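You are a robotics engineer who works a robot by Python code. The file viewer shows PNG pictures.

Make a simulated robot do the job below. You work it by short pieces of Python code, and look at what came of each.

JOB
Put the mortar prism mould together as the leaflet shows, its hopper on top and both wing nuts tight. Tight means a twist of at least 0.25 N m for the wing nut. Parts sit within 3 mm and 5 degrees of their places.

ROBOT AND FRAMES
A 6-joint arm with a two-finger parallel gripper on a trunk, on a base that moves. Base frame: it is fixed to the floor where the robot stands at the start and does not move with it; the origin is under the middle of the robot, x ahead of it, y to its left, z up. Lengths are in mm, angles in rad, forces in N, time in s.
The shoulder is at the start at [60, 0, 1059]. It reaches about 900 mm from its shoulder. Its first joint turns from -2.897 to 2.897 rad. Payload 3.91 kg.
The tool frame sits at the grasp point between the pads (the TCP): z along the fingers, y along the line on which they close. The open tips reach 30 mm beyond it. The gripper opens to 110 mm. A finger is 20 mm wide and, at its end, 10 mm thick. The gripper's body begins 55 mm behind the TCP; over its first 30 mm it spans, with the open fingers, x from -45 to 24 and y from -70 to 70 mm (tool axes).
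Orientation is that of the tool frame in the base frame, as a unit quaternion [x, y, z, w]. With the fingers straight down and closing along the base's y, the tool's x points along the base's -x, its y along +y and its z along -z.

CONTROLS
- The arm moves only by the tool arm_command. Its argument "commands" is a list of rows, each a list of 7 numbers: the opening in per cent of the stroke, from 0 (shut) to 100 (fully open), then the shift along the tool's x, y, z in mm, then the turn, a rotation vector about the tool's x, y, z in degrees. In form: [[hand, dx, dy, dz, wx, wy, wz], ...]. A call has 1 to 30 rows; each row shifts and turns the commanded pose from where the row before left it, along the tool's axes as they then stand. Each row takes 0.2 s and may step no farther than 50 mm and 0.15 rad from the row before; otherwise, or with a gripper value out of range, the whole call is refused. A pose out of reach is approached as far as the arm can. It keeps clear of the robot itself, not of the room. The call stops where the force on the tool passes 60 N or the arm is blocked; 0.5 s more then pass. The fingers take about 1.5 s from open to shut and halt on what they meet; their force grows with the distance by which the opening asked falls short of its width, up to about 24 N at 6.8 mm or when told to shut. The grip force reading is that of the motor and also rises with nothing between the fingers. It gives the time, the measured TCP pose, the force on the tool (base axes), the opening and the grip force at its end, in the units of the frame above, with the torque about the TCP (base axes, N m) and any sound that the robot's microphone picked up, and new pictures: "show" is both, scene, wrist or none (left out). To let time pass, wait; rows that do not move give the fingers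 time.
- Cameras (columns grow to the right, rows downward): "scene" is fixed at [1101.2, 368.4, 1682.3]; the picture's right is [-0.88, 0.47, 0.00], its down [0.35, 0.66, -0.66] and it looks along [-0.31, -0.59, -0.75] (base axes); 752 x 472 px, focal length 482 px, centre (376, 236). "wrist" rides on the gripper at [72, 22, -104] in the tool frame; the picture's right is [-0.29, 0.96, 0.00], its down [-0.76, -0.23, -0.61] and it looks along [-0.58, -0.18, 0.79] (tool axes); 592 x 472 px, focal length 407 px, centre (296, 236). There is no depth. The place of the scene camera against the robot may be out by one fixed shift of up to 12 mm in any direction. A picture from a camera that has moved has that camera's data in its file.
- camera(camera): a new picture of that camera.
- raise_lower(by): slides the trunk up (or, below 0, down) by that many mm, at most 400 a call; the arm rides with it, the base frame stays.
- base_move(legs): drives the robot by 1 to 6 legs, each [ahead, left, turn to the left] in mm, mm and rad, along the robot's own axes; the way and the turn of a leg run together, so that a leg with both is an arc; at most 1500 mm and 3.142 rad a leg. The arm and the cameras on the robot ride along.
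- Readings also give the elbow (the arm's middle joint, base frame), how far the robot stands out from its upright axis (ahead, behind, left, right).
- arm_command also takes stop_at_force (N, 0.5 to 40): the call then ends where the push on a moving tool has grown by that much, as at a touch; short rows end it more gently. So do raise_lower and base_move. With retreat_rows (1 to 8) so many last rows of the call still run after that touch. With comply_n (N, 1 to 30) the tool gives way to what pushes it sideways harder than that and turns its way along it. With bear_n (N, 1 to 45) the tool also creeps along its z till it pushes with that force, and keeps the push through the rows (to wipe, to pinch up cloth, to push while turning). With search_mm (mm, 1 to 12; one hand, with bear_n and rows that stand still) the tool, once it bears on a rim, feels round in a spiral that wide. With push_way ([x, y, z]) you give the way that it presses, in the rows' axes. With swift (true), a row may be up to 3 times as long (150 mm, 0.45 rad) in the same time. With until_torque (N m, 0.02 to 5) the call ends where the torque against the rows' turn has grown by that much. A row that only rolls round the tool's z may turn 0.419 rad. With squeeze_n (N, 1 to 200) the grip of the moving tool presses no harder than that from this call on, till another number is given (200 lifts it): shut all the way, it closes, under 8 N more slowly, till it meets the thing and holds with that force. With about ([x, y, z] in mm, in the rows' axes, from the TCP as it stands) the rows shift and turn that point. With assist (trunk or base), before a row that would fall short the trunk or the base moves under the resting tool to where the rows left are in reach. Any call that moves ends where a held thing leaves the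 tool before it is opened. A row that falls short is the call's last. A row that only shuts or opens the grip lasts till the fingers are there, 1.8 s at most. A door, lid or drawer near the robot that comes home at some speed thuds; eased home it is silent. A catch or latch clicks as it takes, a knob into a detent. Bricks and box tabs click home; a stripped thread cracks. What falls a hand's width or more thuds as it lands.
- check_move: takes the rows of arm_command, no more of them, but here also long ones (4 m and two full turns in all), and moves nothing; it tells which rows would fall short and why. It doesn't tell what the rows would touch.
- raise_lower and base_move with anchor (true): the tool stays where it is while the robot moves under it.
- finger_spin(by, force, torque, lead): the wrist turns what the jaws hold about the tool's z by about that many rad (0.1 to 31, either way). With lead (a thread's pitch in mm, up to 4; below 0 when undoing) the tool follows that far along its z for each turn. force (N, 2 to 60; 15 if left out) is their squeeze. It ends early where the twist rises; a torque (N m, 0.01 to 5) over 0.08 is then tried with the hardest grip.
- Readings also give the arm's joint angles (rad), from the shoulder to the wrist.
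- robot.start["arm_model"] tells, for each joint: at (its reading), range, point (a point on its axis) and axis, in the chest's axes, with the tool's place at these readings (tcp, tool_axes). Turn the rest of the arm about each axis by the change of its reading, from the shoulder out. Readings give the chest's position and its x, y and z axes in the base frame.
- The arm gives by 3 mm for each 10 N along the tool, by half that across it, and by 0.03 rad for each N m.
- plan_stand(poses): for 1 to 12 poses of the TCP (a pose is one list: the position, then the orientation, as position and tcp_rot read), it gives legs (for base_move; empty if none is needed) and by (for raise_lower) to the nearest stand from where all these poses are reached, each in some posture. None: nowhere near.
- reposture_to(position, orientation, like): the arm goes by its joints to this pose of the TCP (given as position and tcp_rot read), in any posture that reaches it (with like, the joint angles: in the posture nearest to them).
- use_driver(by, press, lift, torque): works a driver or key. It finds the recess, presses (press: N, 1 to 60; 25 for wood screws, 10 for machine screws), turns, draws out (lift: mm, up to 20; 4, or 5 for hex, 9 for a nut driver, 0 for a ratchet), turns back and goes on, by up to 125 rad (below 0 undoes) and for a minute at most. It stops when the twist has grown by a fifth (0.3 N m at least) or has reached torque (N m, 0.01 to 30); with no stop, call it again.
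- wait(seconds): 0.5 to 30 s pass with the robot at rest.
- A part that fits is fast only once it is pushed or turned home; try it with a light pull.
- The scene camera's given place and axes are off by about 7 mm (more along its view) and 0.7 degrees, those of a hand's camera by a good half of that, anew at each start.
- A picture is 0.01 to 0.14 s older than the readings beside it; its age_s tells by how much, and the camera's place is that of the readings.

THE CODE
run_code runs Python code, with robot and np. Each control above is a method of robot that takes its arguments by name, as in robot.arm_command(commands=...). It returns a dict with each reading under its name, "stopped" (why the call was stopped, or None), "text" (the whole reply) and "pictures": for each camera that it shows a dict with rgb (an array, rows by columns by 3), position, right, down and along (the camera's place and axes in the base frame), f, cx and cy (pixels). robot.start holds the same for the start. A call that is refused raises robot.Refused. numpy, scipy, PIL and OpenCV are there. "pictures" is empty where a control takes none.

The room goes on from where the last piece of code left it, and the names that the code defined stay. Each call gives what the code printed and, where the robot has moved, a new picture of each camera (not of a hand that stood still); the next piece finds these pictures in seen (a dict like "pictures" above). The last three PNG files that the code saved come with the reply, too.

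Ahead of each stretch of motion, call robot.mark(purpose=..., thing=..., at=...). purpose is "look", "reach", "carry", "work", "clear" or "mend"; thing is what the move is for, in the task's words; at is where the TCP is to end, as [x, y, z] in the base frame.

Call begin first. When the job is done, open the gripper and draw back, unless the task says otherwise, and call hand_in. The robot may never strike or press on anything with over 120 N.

Request:
begin()

```text
The code runs in /workdir/runs/start0.
time: 0.0
position: [294.8, -267.3, 1107.7]
tcp_rot: [-0.001, 1.0, 0.0, 0.0]
ft_force: [-0.4, 0.0, 0.7]
wrist_torque: [-0.01, 0.04, -0.02]
opening: 109.7
grasp_force: 0.1
joint angles: [0.848, 0.183, 0.0, 1.632, 0.0, 1.328, -0.848]
elbow: [84.3, -26.9, 1420.4]
trunk travel left (down, up): [-499.0, 91.0]
robot x, y, heading: [-0.8, 0.8, 0.005]
stands out: [350.0, 296.0, 296.0, 337.0]
chest position: [-0.2, -0.3, 1059.1]
chest axes: [[1.0, 0.0, -0.0001], [0.0, 1.0, 0.0], [0.0001, 0.0, 1.0]]
at 0 s; pictures: scene, wrist
```

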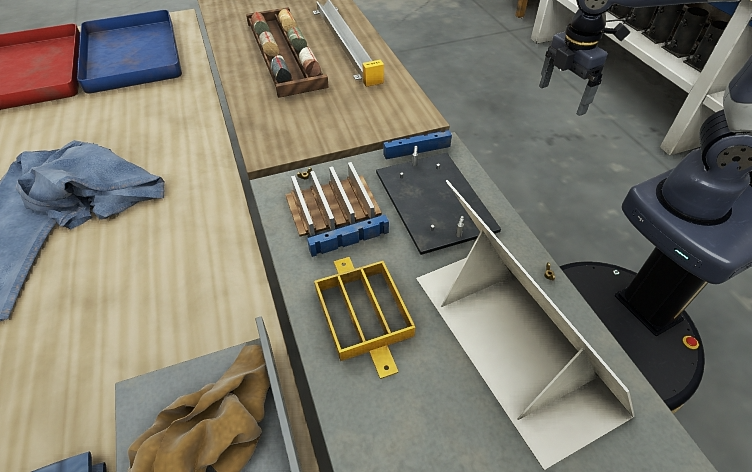

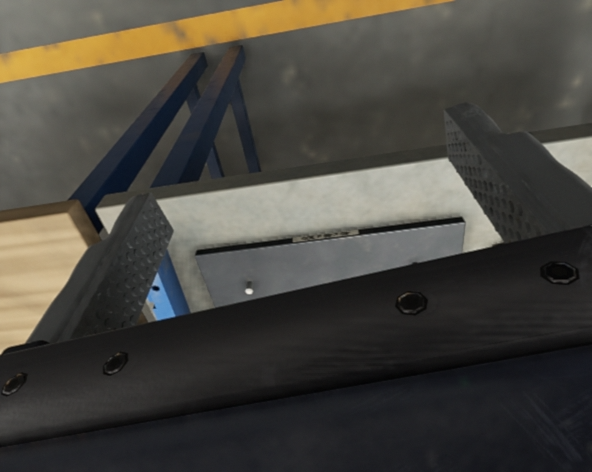

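```python
import numpy as np, cv2
from PIL import Image
print(robot.start.keys())
for k,v in robot.start.items():
    if k not in('pictures',): print(k, v)
for k,p in robot.start['pictures'].items():
    print(k,{a:b for a,b in p.items() if a!='rgb'})
im=robot.start['pictures']['scene']['rgb']
def crop(im,x0,y0,x1,y1,s,name):
    c=cv2.resize(im[y0:y1,x0:x1],None,fx=s,fy=s,interpolation=cv2.INTER_CUBIC)
    Image.fromarray(c).save(name)
crop(im,270,120,520,270,5,'a.png')
crop(im,290,240,450,390,6,'b.png')
crop(im,400,170,660,472,3,'c.png')
```

```text
dict_keys(['stopped', 'text', 'time', 'position', 'tcp_rot', 'ft_force', 'wrist_torque', 'opening', 'grasp_force', 'joint angles', 'elbow', 'trunk travel left (down, up)', 'robot x, y, heading', 'stands out', 'chest position', 'chest axes', 'pictures', 'arm_model'])
stopped None
text time: 0.0
position: [294.8, -267.3, 1107.7]
tcp_rot: [-0.001, 1.0, 0.0, 0.0]
ft_force: [-0.4, 0.0, 0.7]
wrist_torque: [-0.01, 0.04, -0.02]
opening: 109.7
grasp_force: 0.1
joint angles: [0.848, 0.183, 0.0, 1.632, 0.0, 1.328, -0.848]
elbow: [84.3, -26.9, 1420.4]
trunk travel left (down, up): [-499.0, 91.0]
robot x, y, heading: [-0.8, 0.8, 0.005]
stands out: [350.0, 296.0, 296.0, 337.0]
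chest position: [-0.2, -0.3, 1059.1]
chest axes: [[1.0, 0.0, -0.0001], [0.0, 1.0, 0.0], [0.0001, 0.0, 1.0]]
time 0.0
position [294.8, -267.3, 1107.7]
tcp_rot [-0.001, 1.0, 0.0, 0.0]
ft_force [-0.4, 0.0, 0.7]
wrist_torque [-0.01, 0.04, -0.02]
opening 109.7
grasp_force 0.1
joint angles [0.848, 0.183, 0.0, 1.632, 0.0, 1.328, -0.848]
elbow [84.3, -26.9, 1420.4]
trunk travel left (down, up) [-499.0, 91.0]
robot x, y, heading [-0.8, 0.8, 0.005]
stands out [350.0, 296.0, 296.0, 337.0]
chest position [-0.2, -0.3, 1059.1]
chest axes [[1.0, 0.0, -0.0001], [0.0, 1.0, 0.0], [0.0001, 0.0, 1.0]]
arm_model {'at': [0.8484, 0.18274, 0.0, 1.63118, -0.00035, 1.32785, -0.84875], 'range': [[-2.86234, 2.86234], [-1.46608, 2.05949], [0.0, 0.0], [0.03491, 2.6529], [-2.86234, 2.86234], [-2.00713, 2.00713], [-3.00197, 3.00197]], 'point': [[59.9, 0.0, -165.5], [59.9, 0.0, 0.2], [73.0, -14.8, 107.6], [84.0, -27.4, 363.6], [148.3, -100.3, 308.6], [294.9, -266.7, 253.6], [294.9, -266.7, 183.6]], 'axis': [[0.0001, 0.0, -1.0], [0.7503, 0.6611, 0.0001], [0.0, 0.0, 0.0], [0.7503, 0.6611, 0.0001], [0.6417, -0.7282, -0.2406], [0.7502, 0.6612, -0.0003], [-0.0002, -0.0001, -1.0]], 'slides': [False, False, False, False, False, False, False], 'tcp': [294.8, -266.7, 48.6], 'tool_axes': [[-1.0, -0.0003, 0.0002], [-0.0003, 1.0, -0.0001], [-0.0002, -0.0001, -1.0]]}
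scene {'position': array([1101.2,  368.4, 1682.3]), 'right': array([-0.8847,  0.4661,  0.    ]), 'down': array([ 0.3484,  0.6614, -0.6642]), 'along': array([-0.3096, -0.5877, -0.7475]), 'f': 481.8, 'cx': 376.0, 'cy': 236.0, 'age_s': 0.042}
wrist {'position': array([ 222.6, -245. , 1212.7]), 'right': array([ 2.877e-01,  9.578e-01, -1.000e-04]), 'down': array([ 0.7604, -0.2284,  0.6079]), 'along': array([ 0.5823, -0.175 , -0.794 ]), 'f': 406.9, 'cx': 296.0, 'cy': 236.0, 'age_s': 0.018}
at 0 s; pictures: a.png, b.png, c.png
```

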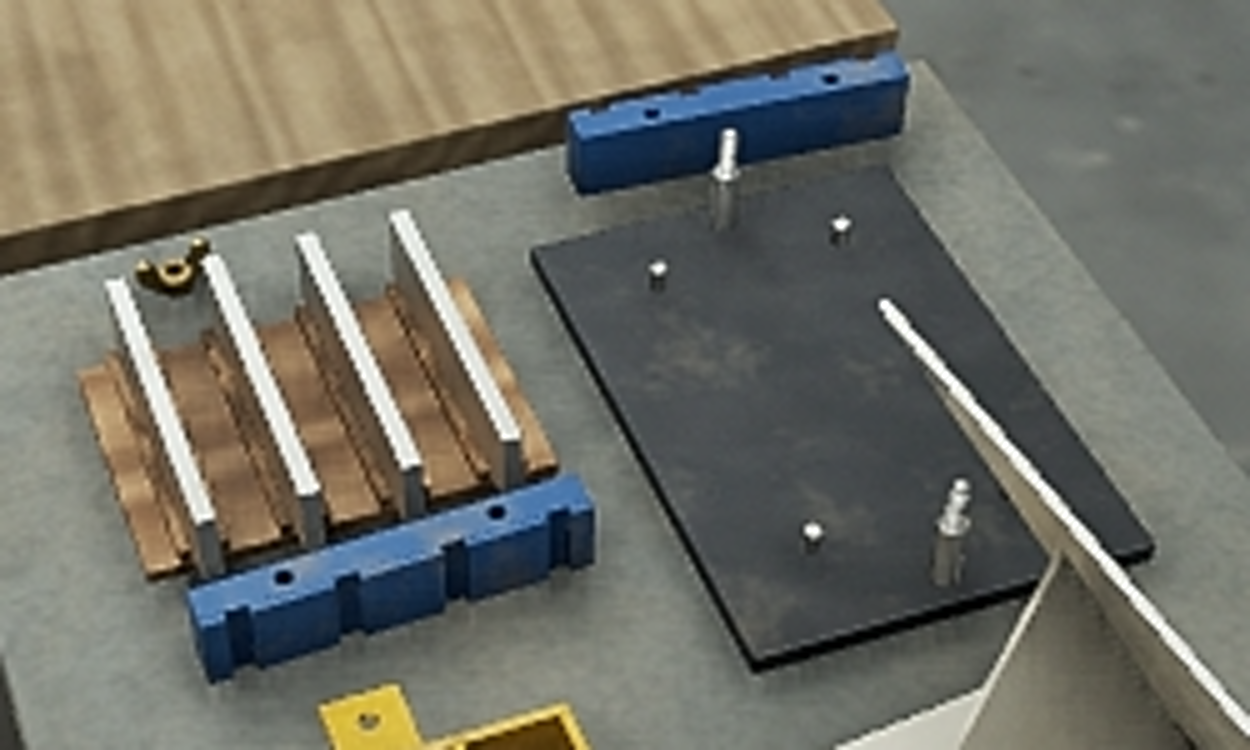

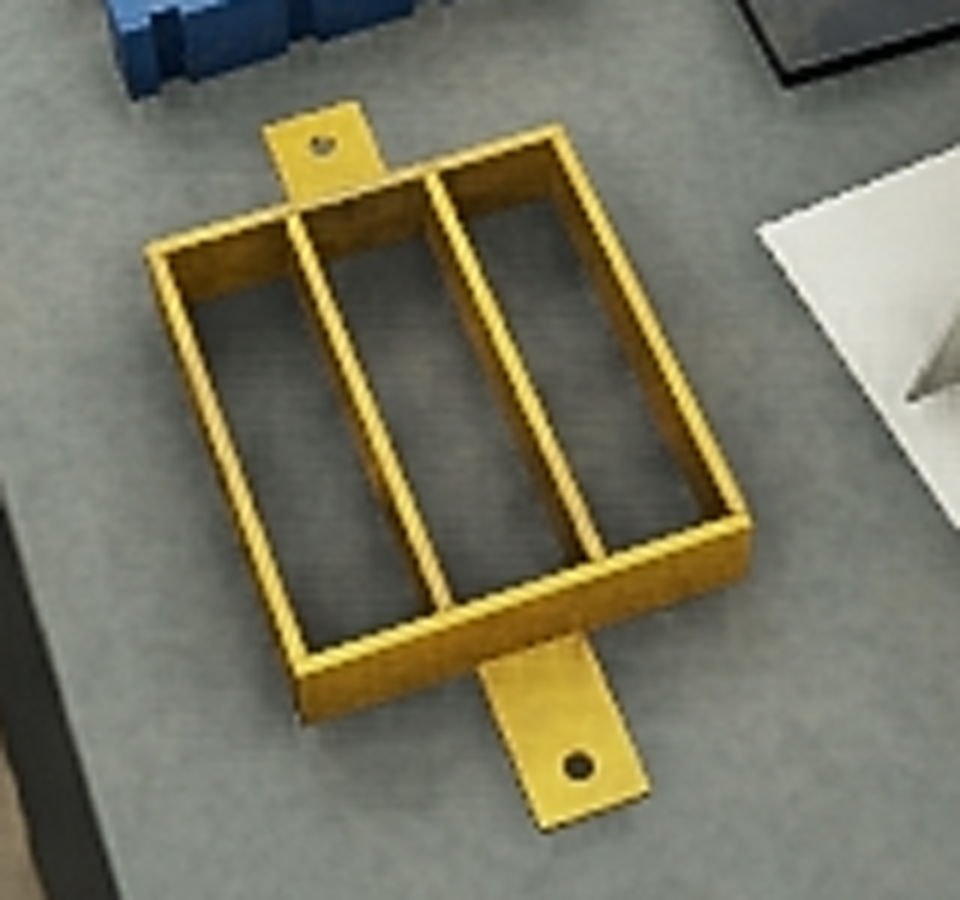

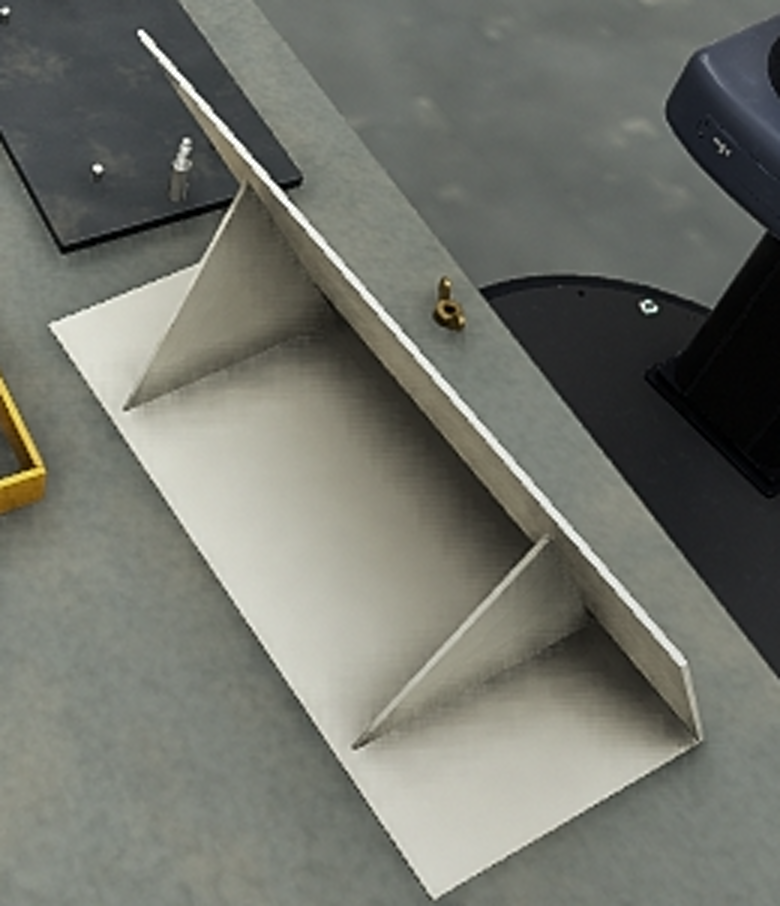

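```python
from scipy.spatial.transform import Rotation as Rot
def ray(p,u,v):
    d=np.array(p['along'])+np.array(p['right'])*(u-p['cx'])/p['f']+np.array(p['down'])*(v-p['cy'])/p['f']
    return np.array(p['position'],float),d/np.linalg.norm(d)
def onz(p,u,v,z):
    o,d=ray(p,u,v); return o+d*(z-o[2])/d[2]
def proj(p,X):
    d=np.array(X,float)-np.array(p['position']); z=d@np.array(p['along'])
    return np.stack([p['cx']+p['f']*(d@np.array(p['right']))/z,p['cy']+p['f']*(d@np.array(p['down']))/z],-1)
def tri(obs):
    A=np.zeros((3,3));b=np.zeros(3)
    for p,u,v in obs:
        o,d=ray(p,u,v);M=np.eye(3)-np.outer(d,d);A+=M;b+=M@o
    X=np.linalg.solve(A,b)
    return X,[np.round(proj(p,X)-[u,v],1) for p,u,v in obs]
np.set_printoptions(precision=2,suppress=True,linewidth=150)
S0=robot.start['pictures']['scene'];W0=robot.start['pictures']['wrist']
print(tri([(S0,447.6,153.6),(W0,196,255)]))
print(tri([(S0,500.6,228.6),(W0,465,222)]))
print(tri([(S0,270+841/5,120+224/5),(W0,249,291)]))
crop(W0['rgb'],130,190,490,340,3.5,'a.png')
```

```text
(array([ 464.66, -432.46,  875.76]), [array([0.4, 0.6]), array([-1.3,  1.3])])
(array([ 504.6 , -151.63,  874.78]), [array([1.1, 0.6]), array([-2.2,  2. ])])
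(array([ 521.07, -391.74,  889.09]), [array([0.6, 0.9]), array([-1.7,  1.8])])
at 0 s; pictures: a.png
```

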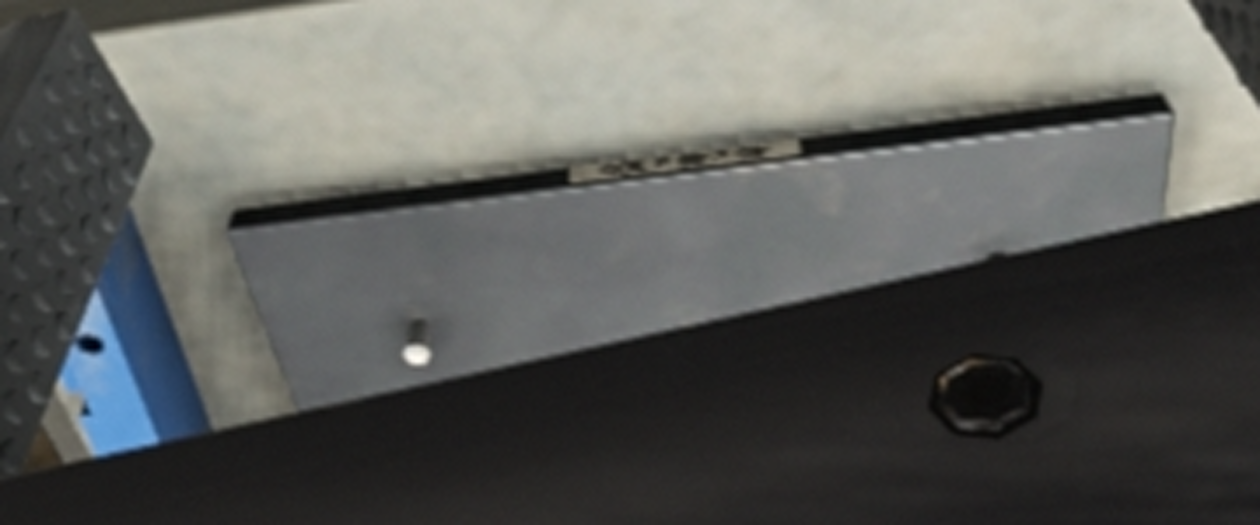

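```python
def A(u,v): return 270+u/5-0.4,120+v/5-0.4
def B(u,v): return 290+u/6-0.42,240+v/6-0.42
def C(u,v): return 400+u/3-.33,170+v/3-.33
zt=865
for n,uv,z in [('plate',A(888,168),875),('plate',A(1153,543),875),('plate',A(755,660),875),('plate',A(532,248),875),
 ('pin',A(841,224),889),('pin',A(657,268),889),('pin',A(813,531),889),('stud1 bot',A(724,225),875),('stud2 bot',A(947,580),875),
 ('endA top',A(570,115),905),('endA',A(580,137),905),('endA',A(908,72),905),('endA',A(895,53),905),('endA bot',A(580,195),865),('holeA',A(652,113),905),('holeA',A(830,78),905),
 ('endB',A(188,590),905),('endB',A(200,622),905),('endB',A(597,503),905),('endB',A(580,475),905),('endB bot',A(212,682),865),('holeB',A(284,577),905),('holeB',A(497,512),905),
 ('w1',A(116,283),910),('w1',A(205,520),910),('w4',A(400,212),910),('w4',A(511,438),910),('nut1',A(175,270),875),('nut2',C(449,310),875),
 ('stand',C(50,326),867),('stand',C(435,898),867),('stand',C(700,740),867),
 ('hop hole',B(322,145),868),('hop hole',B(578,766),868),('hop',B(145,250),895),('hop',B(560,125),895),('hop',B(752,520),895),('hop',B(298,672),895),('hopb',B(303,722),865),
 ('table corner',A(920,62),865),('table edge',C(779,680),865)]:
    print(n,onz(S0,*uv,z))
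for z in (1000,1030,1060,1090,1120):
    print(z,onz(S0,*C(141,32),z),onz(S0,*C(686,662),z))
```

```text
plate [ 463.6  -437.79  875.  ]
plate [ 505.87 -155.65  875.  ]
plate [ 702.05 -180.79  875.  ]
plate [ 660.35 -468.45  875.  ]
pin [ 520.58 -397.28  889.  ]
pin [ 619.98 -411.46  889.  ]
pin [ 646.73 -223.61  889.  ]
stud1 bot [ 564.21 -438.28  875.  ]
stud2 bot [ 601.55 -180.6   875.  ]
endA top [ 609.88 -521.74  905.  ]
endA [ 614.04 -503.18  905.  ]
endA [ 433.33 -470.49  905.  ]
endA [ 430.14 -487.78  905.  ]
endA bot [ 612.45 -504.85  865.  ]
holeA [ 571.22 -503.28  905.  ]
holeA [ 472.85 -485.38  905.  ]
endB [ 912.39 -307.66  905.  ]
endB [ 914.81 -288.42  905.  ]
endB [ 731.79 -270.83  905.  ]
endB [ 730.19 -289.59  905.  ]
endB bot [ 913.9  -287.66  865.  ]
holeB [ 872.79 -295.28  905.  ]
holeB [ 773.64 -286.67  905.  ]
w1 [ 868.87 -502.86  910.  ]
w1 [ 891.34 -337.91  910.  ]
w4 [ 724.75 -486.86  910.  ]
w4 [ 749.08 -320.43  910.  ]
nut1 [ 828.29 -537.7   875.  ]
nut2 [493.45  -4.88 875.  ]
stand [ 744.01 -127.9   867.  ]
stand [757.27 288.55 867.  ]
stand [568.27 293.5  867.  ]
hop hole [ 863.47 -234.02  868.  ]
hop hole [896.93  19.38 868.  ]
hop [ 943.16 -201.08  895.  ]
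hop [ 794.16 -183.4   895.  ]
hop [816.05 -16.41 895.  ]
hop [963.56 -34.95 895.  ]
hopb [964.11 -34.18 865.  ]
table corner [ 387.84 -518.26  865.  ]
table edge [498.75 289.51 865.  ]
1000 [ 613.33 -237.59 1000.  ] [ 631.29  274.81 1000.  ]
1030 [ 634.78 -210.95 1030.  ] [ 651.95  278.93 1030.  ]
1060 [ 656.23 -184.3  1060.  ] [ 672.61  283.04 1060.  ]
1090 [ 677.69 -157.66 1090.  ] [ 693.28  287.16 1090.  ]
1120 [ 699.14 -131.01 1120.  ] [ 713.94  291.27 1120.  ]
at 0 s; pictures: none, as the robot has not moved
```

```python
print('legs',onz(W0,197,55,0),onz(W0,236,47,0), 'edge',onz(W0,100,207,865),onz(W0,590,140,865))
for z in (820,850,880): print('chest',z,onz(S0,629,190,z),onz(S0,706,258,z),onz(S0,622,207,z-50),onz(S0,697,280,z-50))
crop(W0['rgb'],40,20,340,240,4,'a.png')
crop(S0['rgb'],520,0,752,420,2.5,'b.png')
last=robot.start
def pose(r=None):
    r=r or last
    return np.array(r['position'],float),Rot.from_quat(r['tcp_rot'])
def Rdown(yaw=0,tilt=0):
    # yaw (deg) about base z from the straight-down pose; tilt (deg) leans the fingers toward tool -x
    return Rot.from_euler('z',yaw,degrees=True)*Rot.from_quat([0,1,0,0])*Rot.from_euler('y',-tilt,degrees=True)
p,R=pose()
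CAM_P=R.inv().apply(W0['position']-p); CAM_AX={k:R.inv().apply(W0[k]) for k in('right','down','along')}
print(CAM_P,CAM_AX)
def fakecam(p,R):
    d={k:R.apply(v) for k,v in CAM_AX.items()}; d.update(position=np.array(p)+R.apply(CAM_P),f=406.9,cx=296,cy=236); return d
leaf=np.array([[555,-123,867],[568,293,867],[714,291,1120],[699,-131,1120]])
def onerow(p0,R0,p1,R1,h): return [float(h),*R0.inv().apply(np.array(p1)-p0).tolist(),*np.degrees((R0.inv()*R1).as_rotvec()).tolist()]
for P,yaw,t in [((400,90,1190),0,25),((420,100,1190),0,22),((420,60,1190),8,22),((400,30,1190),12,22)]:
    R1=Rdown(yaw,t); print(R1.apply([0,0,1]),proj(fakecam(P,R1),leaf).round().tolist())
    print(robot.check_move(commands=[onerow(p,R,P,R1,100)])['text'])
```

```text
legs [ 420.91 -594.14    0.  ] [ 432.93 -481.77    0.  ] edge [ 384.36 -502.51  865.  ] [449.12 -33.25 865.  ]
chest 820 [  83.42 -143.48  820.  ] [103.85 104.27 820.  ] [  92.5  -133.87  770.  ] [122.23 123.71 770.  ]
chest 850 [ 118.83 -125.68  850.  ] [138.55 113.46 850.  ] [ 125.67 -117.35  800.  ] [154.42 131.76 800.  ]
chest 880 [ 154.24 -107.87  880.  ] [173.25 122.65 880.  ] [ 158.84 -100.83  830.  ] [186.62 139.8  830.  ]
[  72.16   22.44 -105.  ] {'right': array([-0.29,  0.96,  0.  ]), 'down': array([-0.76, -0.23, -0.61]), 'along': array([-0.58, -0.18,  0.79])}
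[ 0.42  0.   -0.91] [[114.0, 84.0], [502.0, -34.0], [568.0, 261.0], [170.0, 338.0]]
every row is in reach
[ 0.37  0.   -0.93] [[103.0, 89.0], [495.0, -29.0], [569.0, 272.0], [153.0, 350.0]]
every row is in reach
[ 0.37  0.05 -0.93] [[105.0, 62.0], [508.0, -3.0], [557.0, 284.0], [140.0, 342.0]]
every row is in reach
[ 0.37  0.08 -0.93] [[128.0, 66.0], [514.0, 29.0], [550.0, 297.0], [152.0, 343.0]]
every row is in reach
at 0 s; pictures: scene, wrist, a.png, b.png
```

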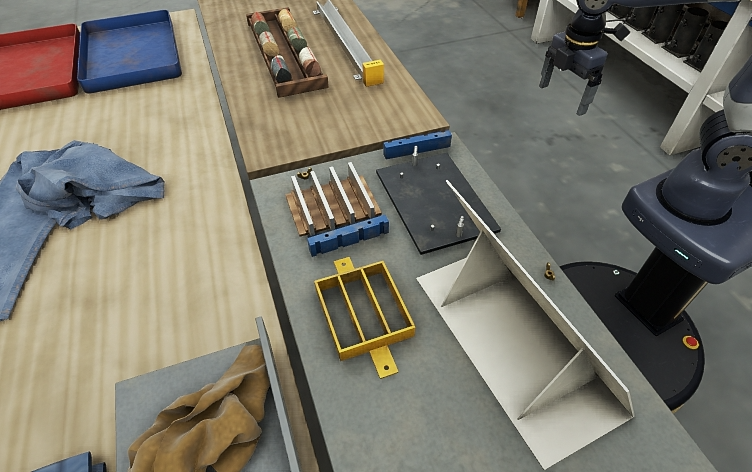

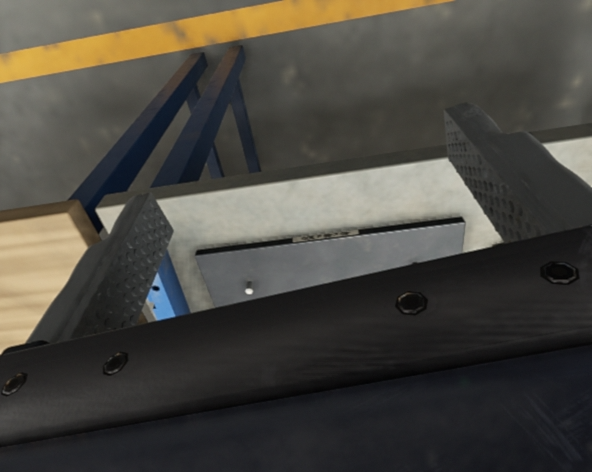

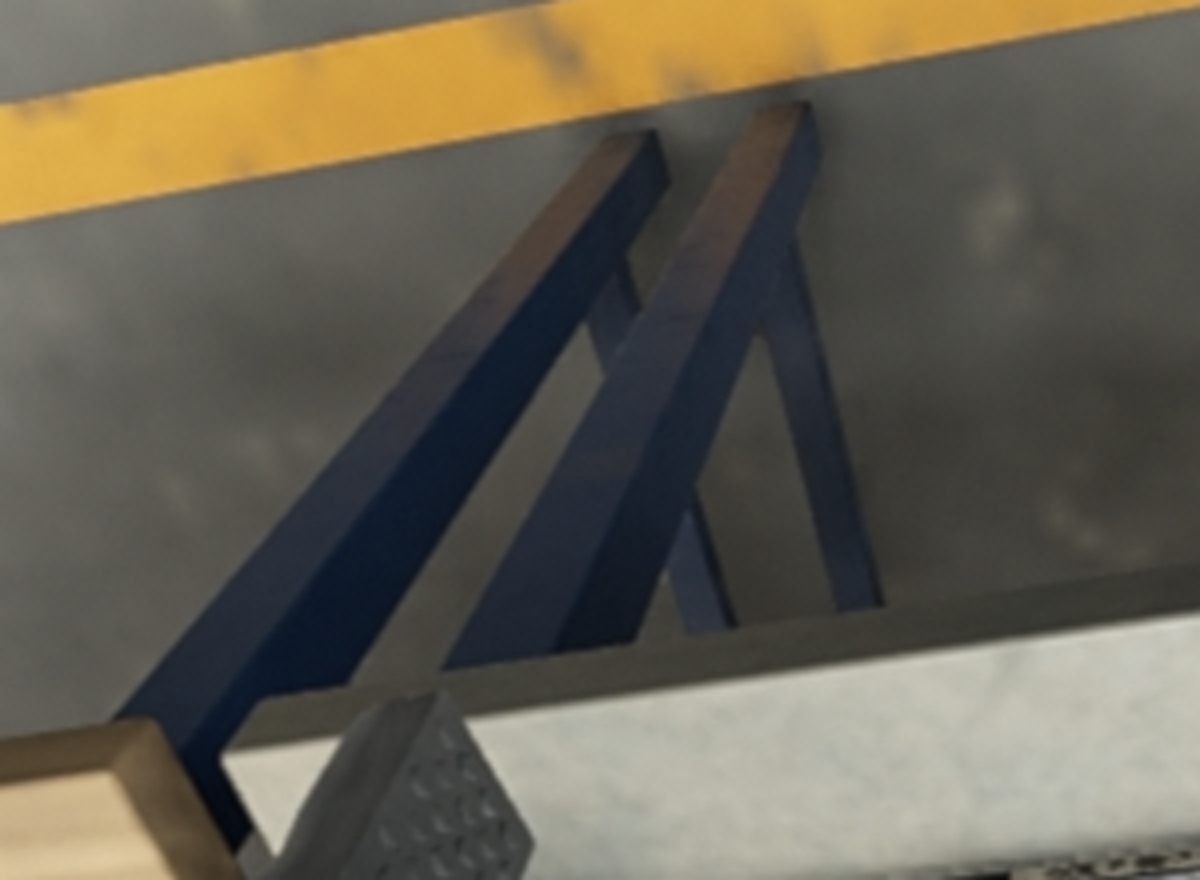

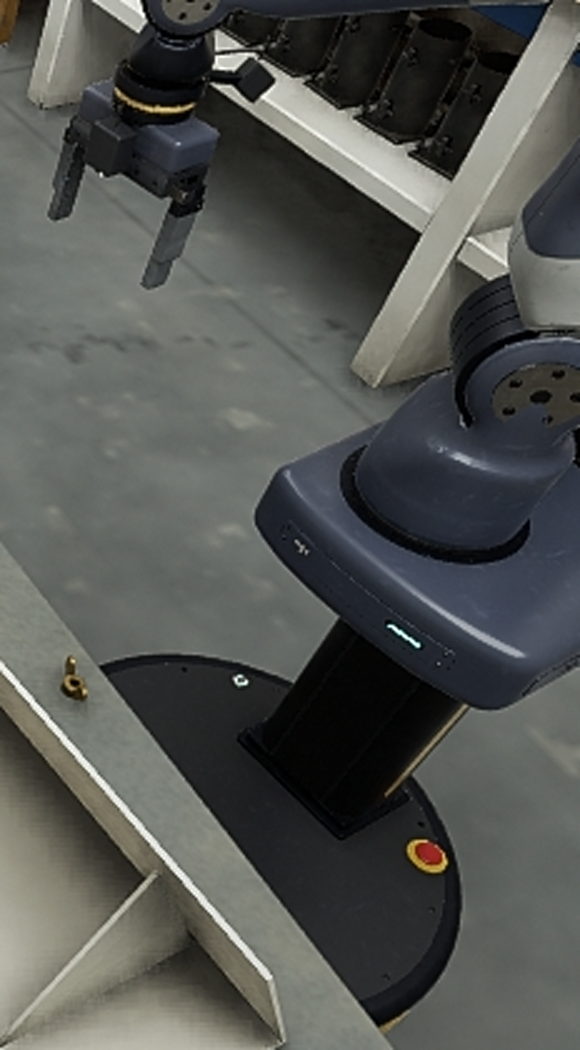

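```python
from scipy.spatial.transform import Slerp
LOG=[]
def rep(r):
    global last
    last=r
    p,R=pose(r)
    e=(R*Rdown().inv()).as_euler('xyz',degrees=True)
    print('t',r['time'],'p',p,'rpy',e,'F',r['ft_force'],'T',r['wrist_torque'],'open',r['opening'],'grip',r['grasp_force'],'stopped:',r['stopped'])
    known=('time','position','tcp_rot','ft_force','wrist_torque','opening','grasp_force','joint angles','elbow','trunk travel','robot x','stands out','chest ')
    ex=[l for l in r['text'].split('\n') if not l.startswith(known)]
    if ex: print('   ',ex)
    return r
def mkrows(wps,hand,step=40,astep=0.13,start=None,blend=0,ease=True):
    # wps: list of (p,R[,hand]); a flowing path through them, corners rounded by blend mm
    p0,R0=start or pose()
    P=[np.array(p0,float)]+[np.array(w[0],float) for w in wps]; Rs=[R0]+[w[1] for w in wps]
    H=[w[2] if len(w)>2 else hand for w in wps]
    L=[max(np.linalg.norm(P[i+1]-P[i])/step,(Rs[i].inv()*Rs[i+1]).magnitude()/astep,1e-3) for i in range(len(wps))]
    T=np.r_[0,np.cumsum(L)]; sl=Slerp(T,Rot.concatenate(Rs)); P=np.array(P)
    def pos(t): return np.array([np.interp(t,T,P[:,k]) for k in range(3)])
    tot=T[-1]
    if ease and tot>1.5:
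        n=int(np.ceil(tot-1)); w=np.r_[0.5,np.ones(n),0.5]
    else:
        w=np.ones(max(1,int(np.ceil(tot))))
    ts=np.minimum(np.cumsum(w)/w.sum()*tot,tot)
    rows=[];pp,RR=P[0],R0
    for t in ts:
        b=min(blend/step,t,tot-t)
        q=np.mean([pos(t+s*b) for s in np.linspace(-1,1,9)],0) if b>0 else pos(t)
        Rq=sl(t); i=min(np.searchsorted(T,t-1e-9)-1,len(H)-1)
        rows.append(onerow(pp,RR,q,Rq,H[max(i,0)])); pp,RR=q,Rq
    return rows
def go(wps,hand,step=40,astep=0.13,blend=0,hold=0,ease=True,start=None,**kw):
    rows=mkrows(wps,hand,step,astep,start,blend,ease)
    rows+= [[rows[-1][0],0,0,0,0,0,0]]*hold
    assert len(rows)<=30,len(rows)
    return rep(robot.arm_command(commands=rows,**kw))
def snap(cam='wrist',n=4):
    ps=[robot.camera(camera=cam)['pictures'][cam] for _ in range(n)]
    d=dict(ps[-1]); d['rgb']=np.mean([q['rgb'].astype(float) for q in ps],0).round().astype(np.uint8); d['tcp']=pose(); return d
S0=snap('scene',8)
robot.mark(purpose='look',thing='leaflet',at=[400,10,1195])
go([((400,10,1195),Rdown(12,27))],100)
W1=snap()
Image.fromarray(cv2.resize(W1['rgb'][::-1,::-1][110:],None,fx=2.5,fy=2.5,interpolation=cv2.INTER_CUBIC)).save('a.png')
```

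```text
t 2.2 p [ 401.7   10.7 1194.6] rpy [  0.1  -26.99  11.9 ] F [-0.8, 0.8, 0.3] T [0.01, -0.01, -0.01] open 109.7 grip 0.0 stopped: None
    ["joints allow a turn about the tool's z of: [3.142, -2.618]"]
at 2 s; pictures: scene, wrist, a.png
```

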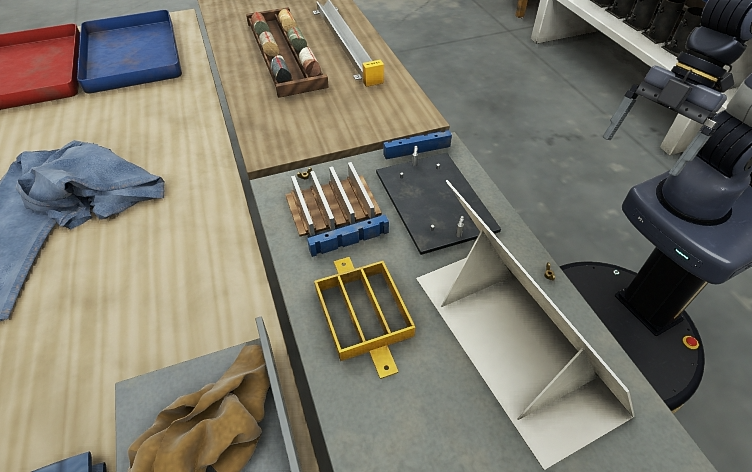

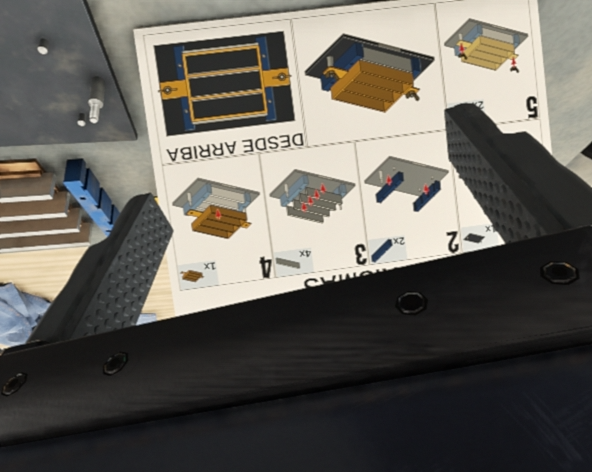

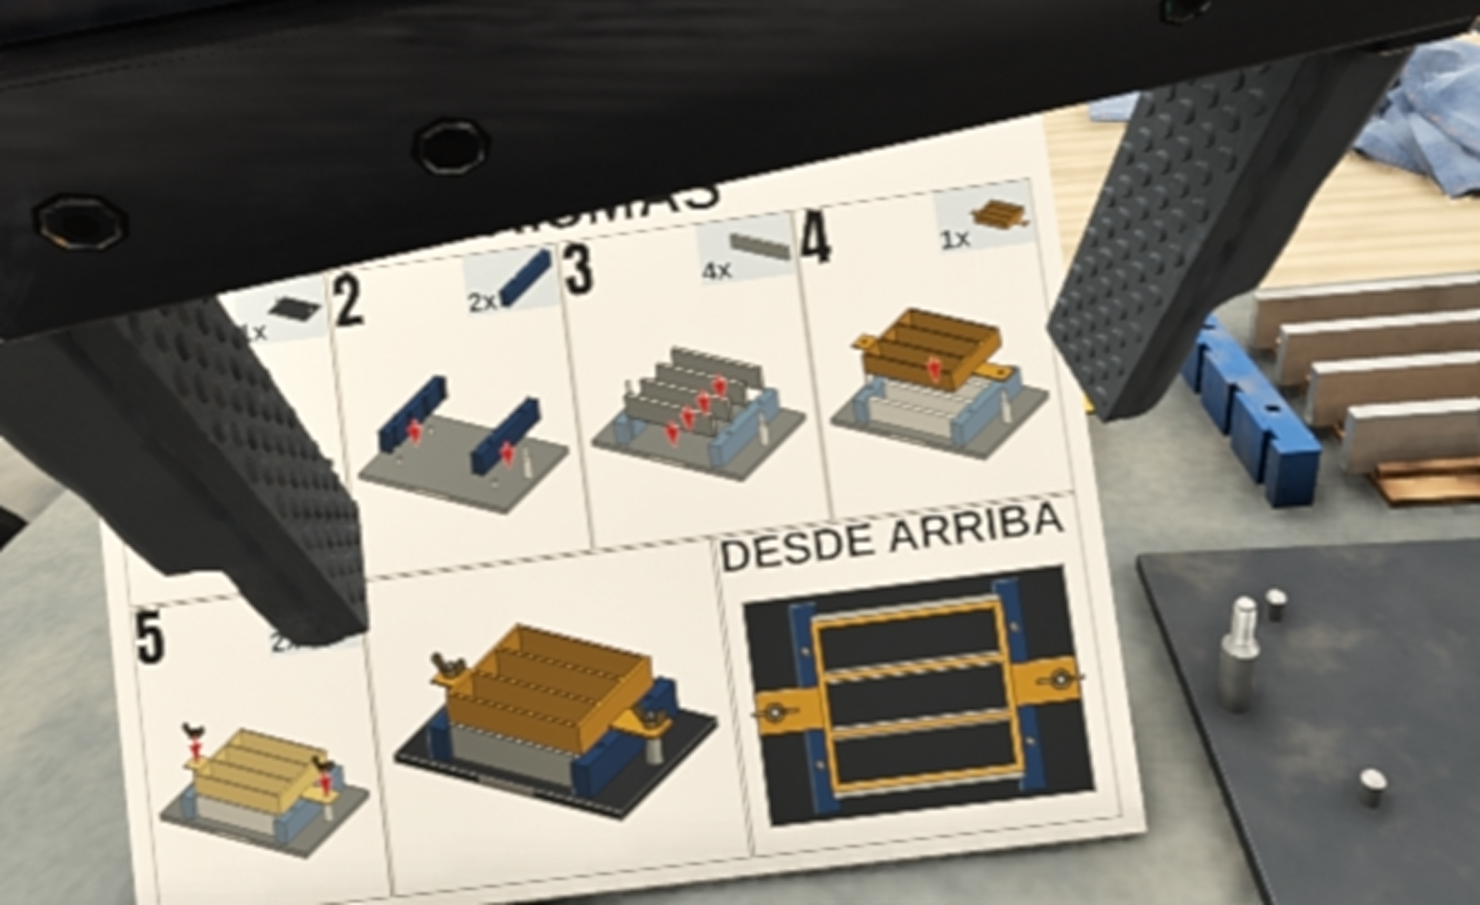

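```python
def Wl(u,v): return 591-(u/2.5-0.3),471-(110+v/2.5-0.3)
# top view rectified
src=np.float32([Wl(743,603),Wl(1063,565),Wl(1096,791),Wl(769,827)])
dst=np.float32([[0,0],[290,0],[290,200],[0,200]])*4+40
Image.fromarray(cv2.warpPerspective(W1['rgb'],cv2.getPerspectiveTransform(src,dst),(1240,880),flags=cv2.INTER_CUBIC)).save('a.png')
fl=np.ascontiguousarray(W1['rgb'][::-1,::-1])
crop(fl,130,180,430,330,5,'b.png')
crop(fl,440,200,592,472,5,'c.png')
print(tri([(S0,*A(755,660)),(W1,*Wl(1141,555))]))
print('pin',tri([(S0,*A(813,531)),(W1,*Wl(1276,597))]))
print('studtop',tri([(S0,*A(961,485)),(W1,*Wl(1245,603))]))
print('studshoulder',tri([(S0,*A(954,525)),(W1,*Wl(1241,647))]))
print('endB corner',tri([(S0,*A(597,503)),(W1,*Wl(1278,453))]),tri([(S0,*A(580,475)),(W1,*Wl(1319,451))]))
print('endB hole',tri([(S0,*A(497,512)),(W1,*Wl(1272,408))]))
print('endB bot',tri([(S0,*A(594,562)),(W1,*Wl(1275,507))]))
print('w4',tri([(S0,*A(520,438)),(W1,*Wl(1354,414))]))
print('w1',tri([(S0,*A(215,518)),(W1,*Wl(1260,298))]))
```

```text
(array([ 700.99, -180.3 ,  872.23]), [array([0.4, 0.8]), array([-1.2,  0.9])])
pin (array([ 645.83, -222.25,  886.14]), [array([0.5, 1.1]), array([-2. ,  1.4])])
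studtop (array([ 600.99, -181.02,  931.64]), [array([0.7, 1.3]), array([-2.5,  1.8])])
studshoulder (array([ 600.76, -181.13,  906.68]), [array([0.6, 1.1]), array([-2.2,  1.5])])
endB corner (array([ 731.82, -267.87,  902.98]), [array([0.6, 1.4]), array([-2.2,  1.7])]) (array([ 729.53, -288.54,  901.79]), [array([0.4, 1.2]), array([-1.8,  1.4])])
endB hole (array([ 773.2 , -285.6 ,  902.37]), [array([0.4, 1. ]), array([-1.4,  1.1])])
endB bot (array([ 732.24, -269.32,  864.59]), [array([0.4, 0.8]), array([-1.3,  1. ])])
w4 (array([ 746.13, -315.77,  909.95]), [array([0.3, 0.8]), array([-1.3,  1. ])])
w1 (array([ 887.19, -335.64,  909.85]), [array([0.2, 0.4]), array([-0.5,  0.4])])
at 2 s; pictures: a.png, b.png, c.png
```

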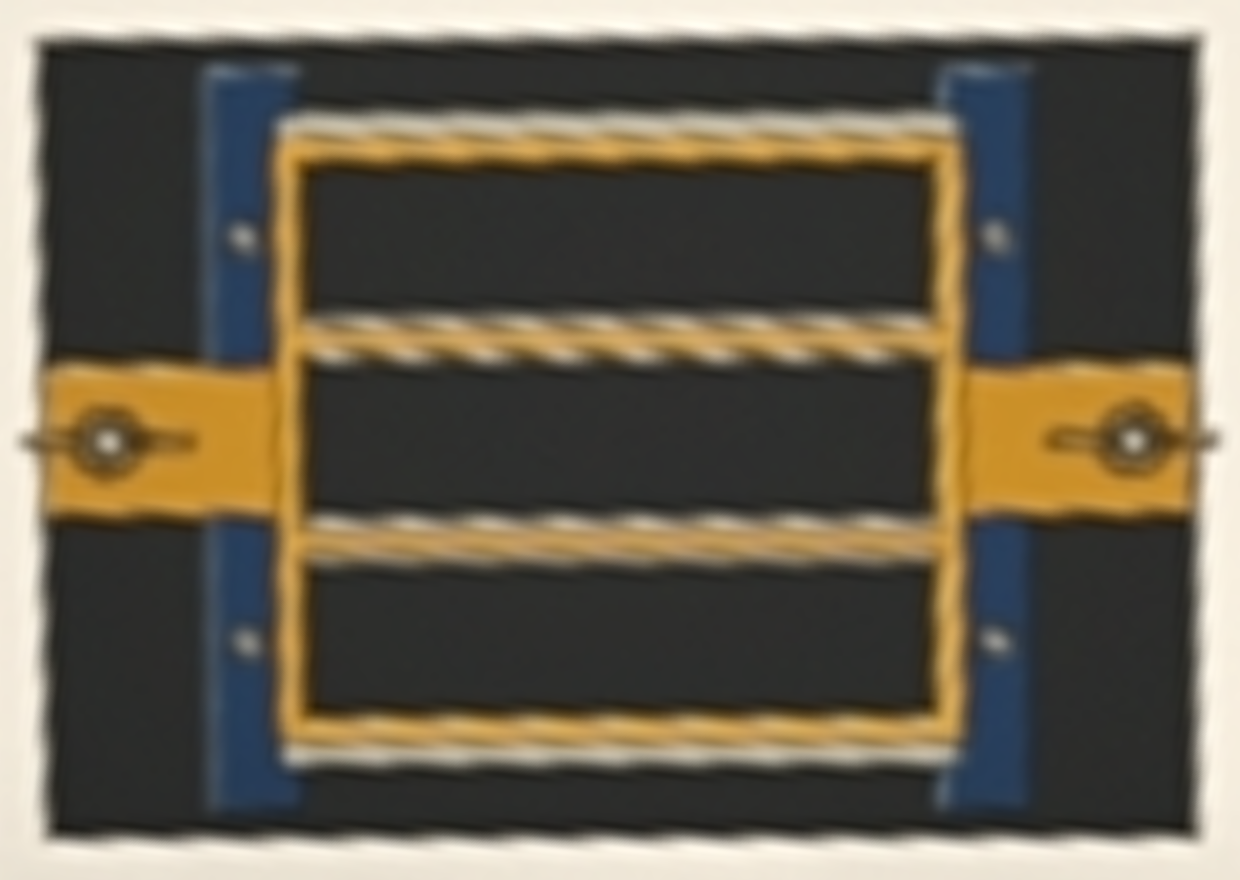

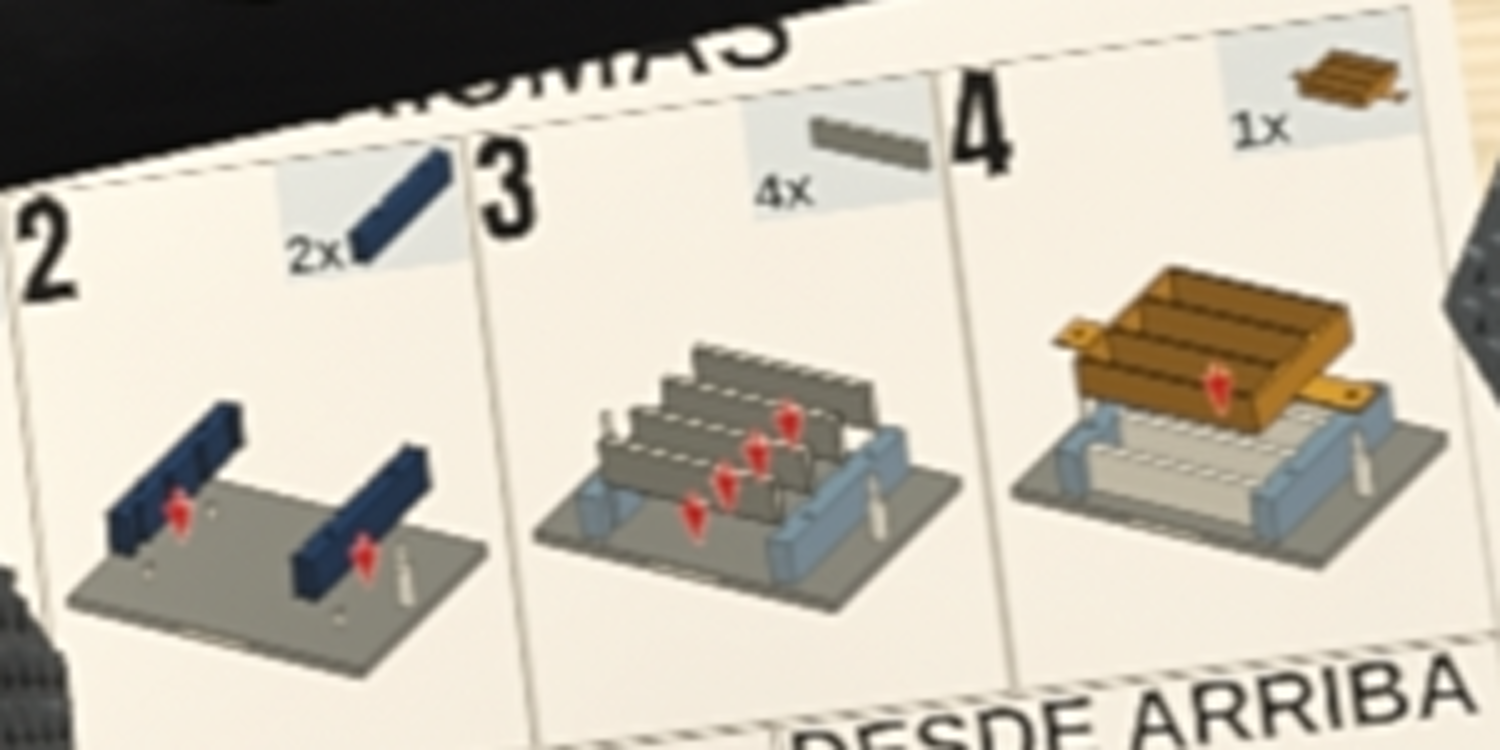

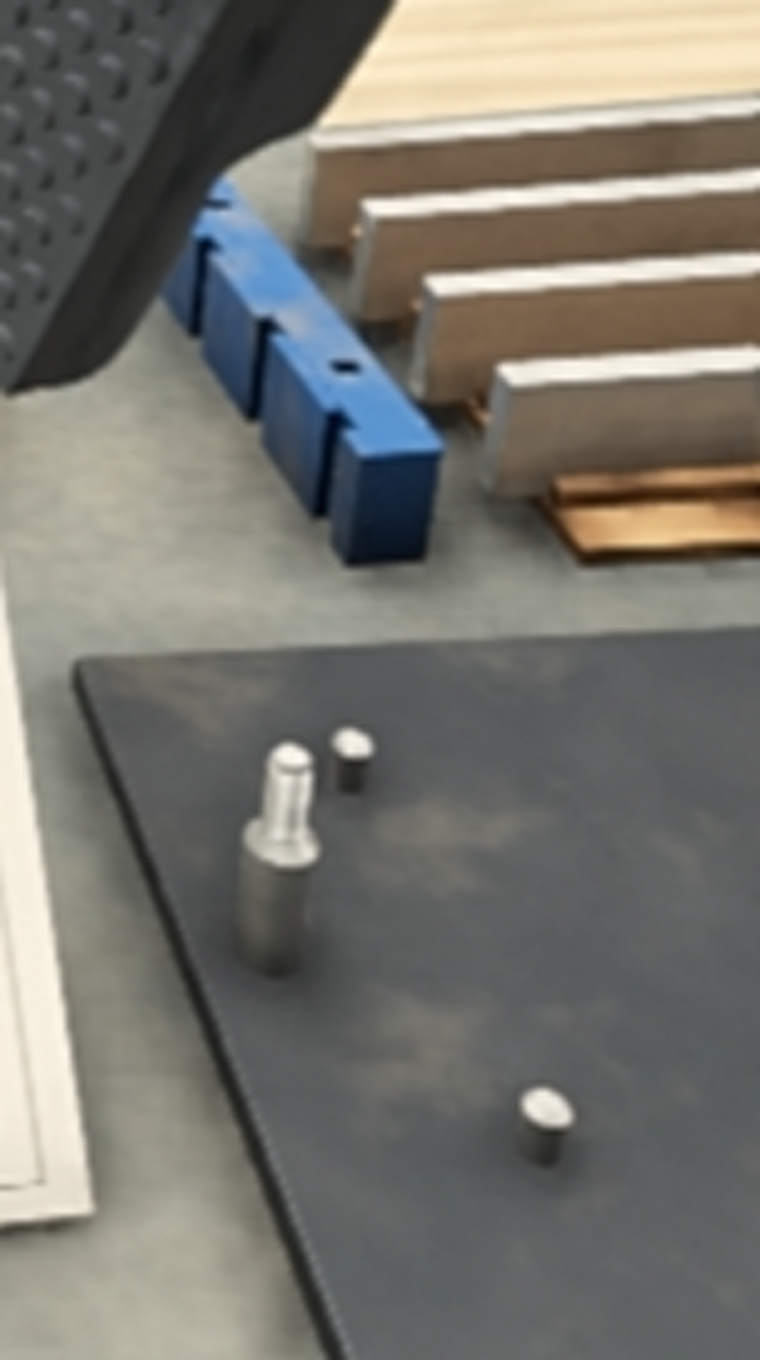

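```python
print(onz(W0,242,45.5,0))
robot.mark(purpose='reach',thing='end block',at=[587,-244,1280])
rep(robot.raise_lower(by=85))
W2=snap()
r=rep(robot.base_move(legs=[[185,-255,0]]))
print(r['text'])
W3=snap()
def up(W,name,s=2.5,y0=110): Image.fromarray(cv2.resize(np.ascontiguousarray(W['rgb'][::-1,::-1][y0:]),None,fx=s,fy=s,interpolation=cv2.INTER_CUBIC)).save(name)
up(W2,'a.png');up(W3,'b.png')
W0['tcp']=pose(robot.start)
for W in (W0,W1,W2,W3):
    p,R=W['tcp'];print(R.inv().apply(W['position']-p),R.inv().apply(W['along'])*100,R.inv().apply(W['right'])*100)
```

```text
[ 434.11 -464.45    0.  ]
t 3.9 p [ 401.8   11.6 1279.1] rpy [  0.1  -26.99  11.9 ] F [-1.0, -0.3, 0.4] T [-0.03, 0.01, -0.02] open 109.7 grip 0.1 stopped: None
t 6.1 p [ 586.8 -240.9 1279.5] rpy [  0.3  -26.9   12.09] F [0.1, 0.5, -0.6] T [-0.01, -0.03, -0.01] open 109.7 grip 0.1 stopped: None
time: 6.1
position: [586.8, -240.9, 1279.5]
tcp_rot: [-0.103, 0.967, 0.027, 0.231]
ft_force: [0.1, 0.5, -0.6]
wrist_torque: [-0.01, -0.03, -0.01]
opening: 109.7
grasp_force: 0.1
joint angles: [0.037, -0.152, 0.0, 1.742, 0.129, 1.098, -0.279]
elbow: [161.6, -250.9, 1498.8]
trunk travel left (down, up): [-584.0, 6.0]
robot x, y, heading: [187.9, -252.3, 0.002]
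stands out: [436.0, 296.0, 296.0, 296.0]
chest position: [184.7, -253.2, 1143.2]
chest axes: [[1.0, 0.0029, 0.0002], [-0.0029, 1.0, -0.0007], [-0.0002, 0.0007, 1.0]]
[  72.16   22.44 -105.  ] [-58.19 -17.62  79.4 ] [-28.96  95.72   0.01]
[  73.52   22.52 -104.18] [-57.9  -17.64  79.6 ] [-29.03  95.7    0.1 ]
[  73.59   21.45 -104.56] [-58.01 -17.46  79.56] [-28.84  95.75  -0.02]
[  73.09   21.54 -105.15] [-58.18 -17.84  79.35] [-29.03  95.7    0.25]
at 6 s; pictures: scene, wrist, a.png, b.png
```

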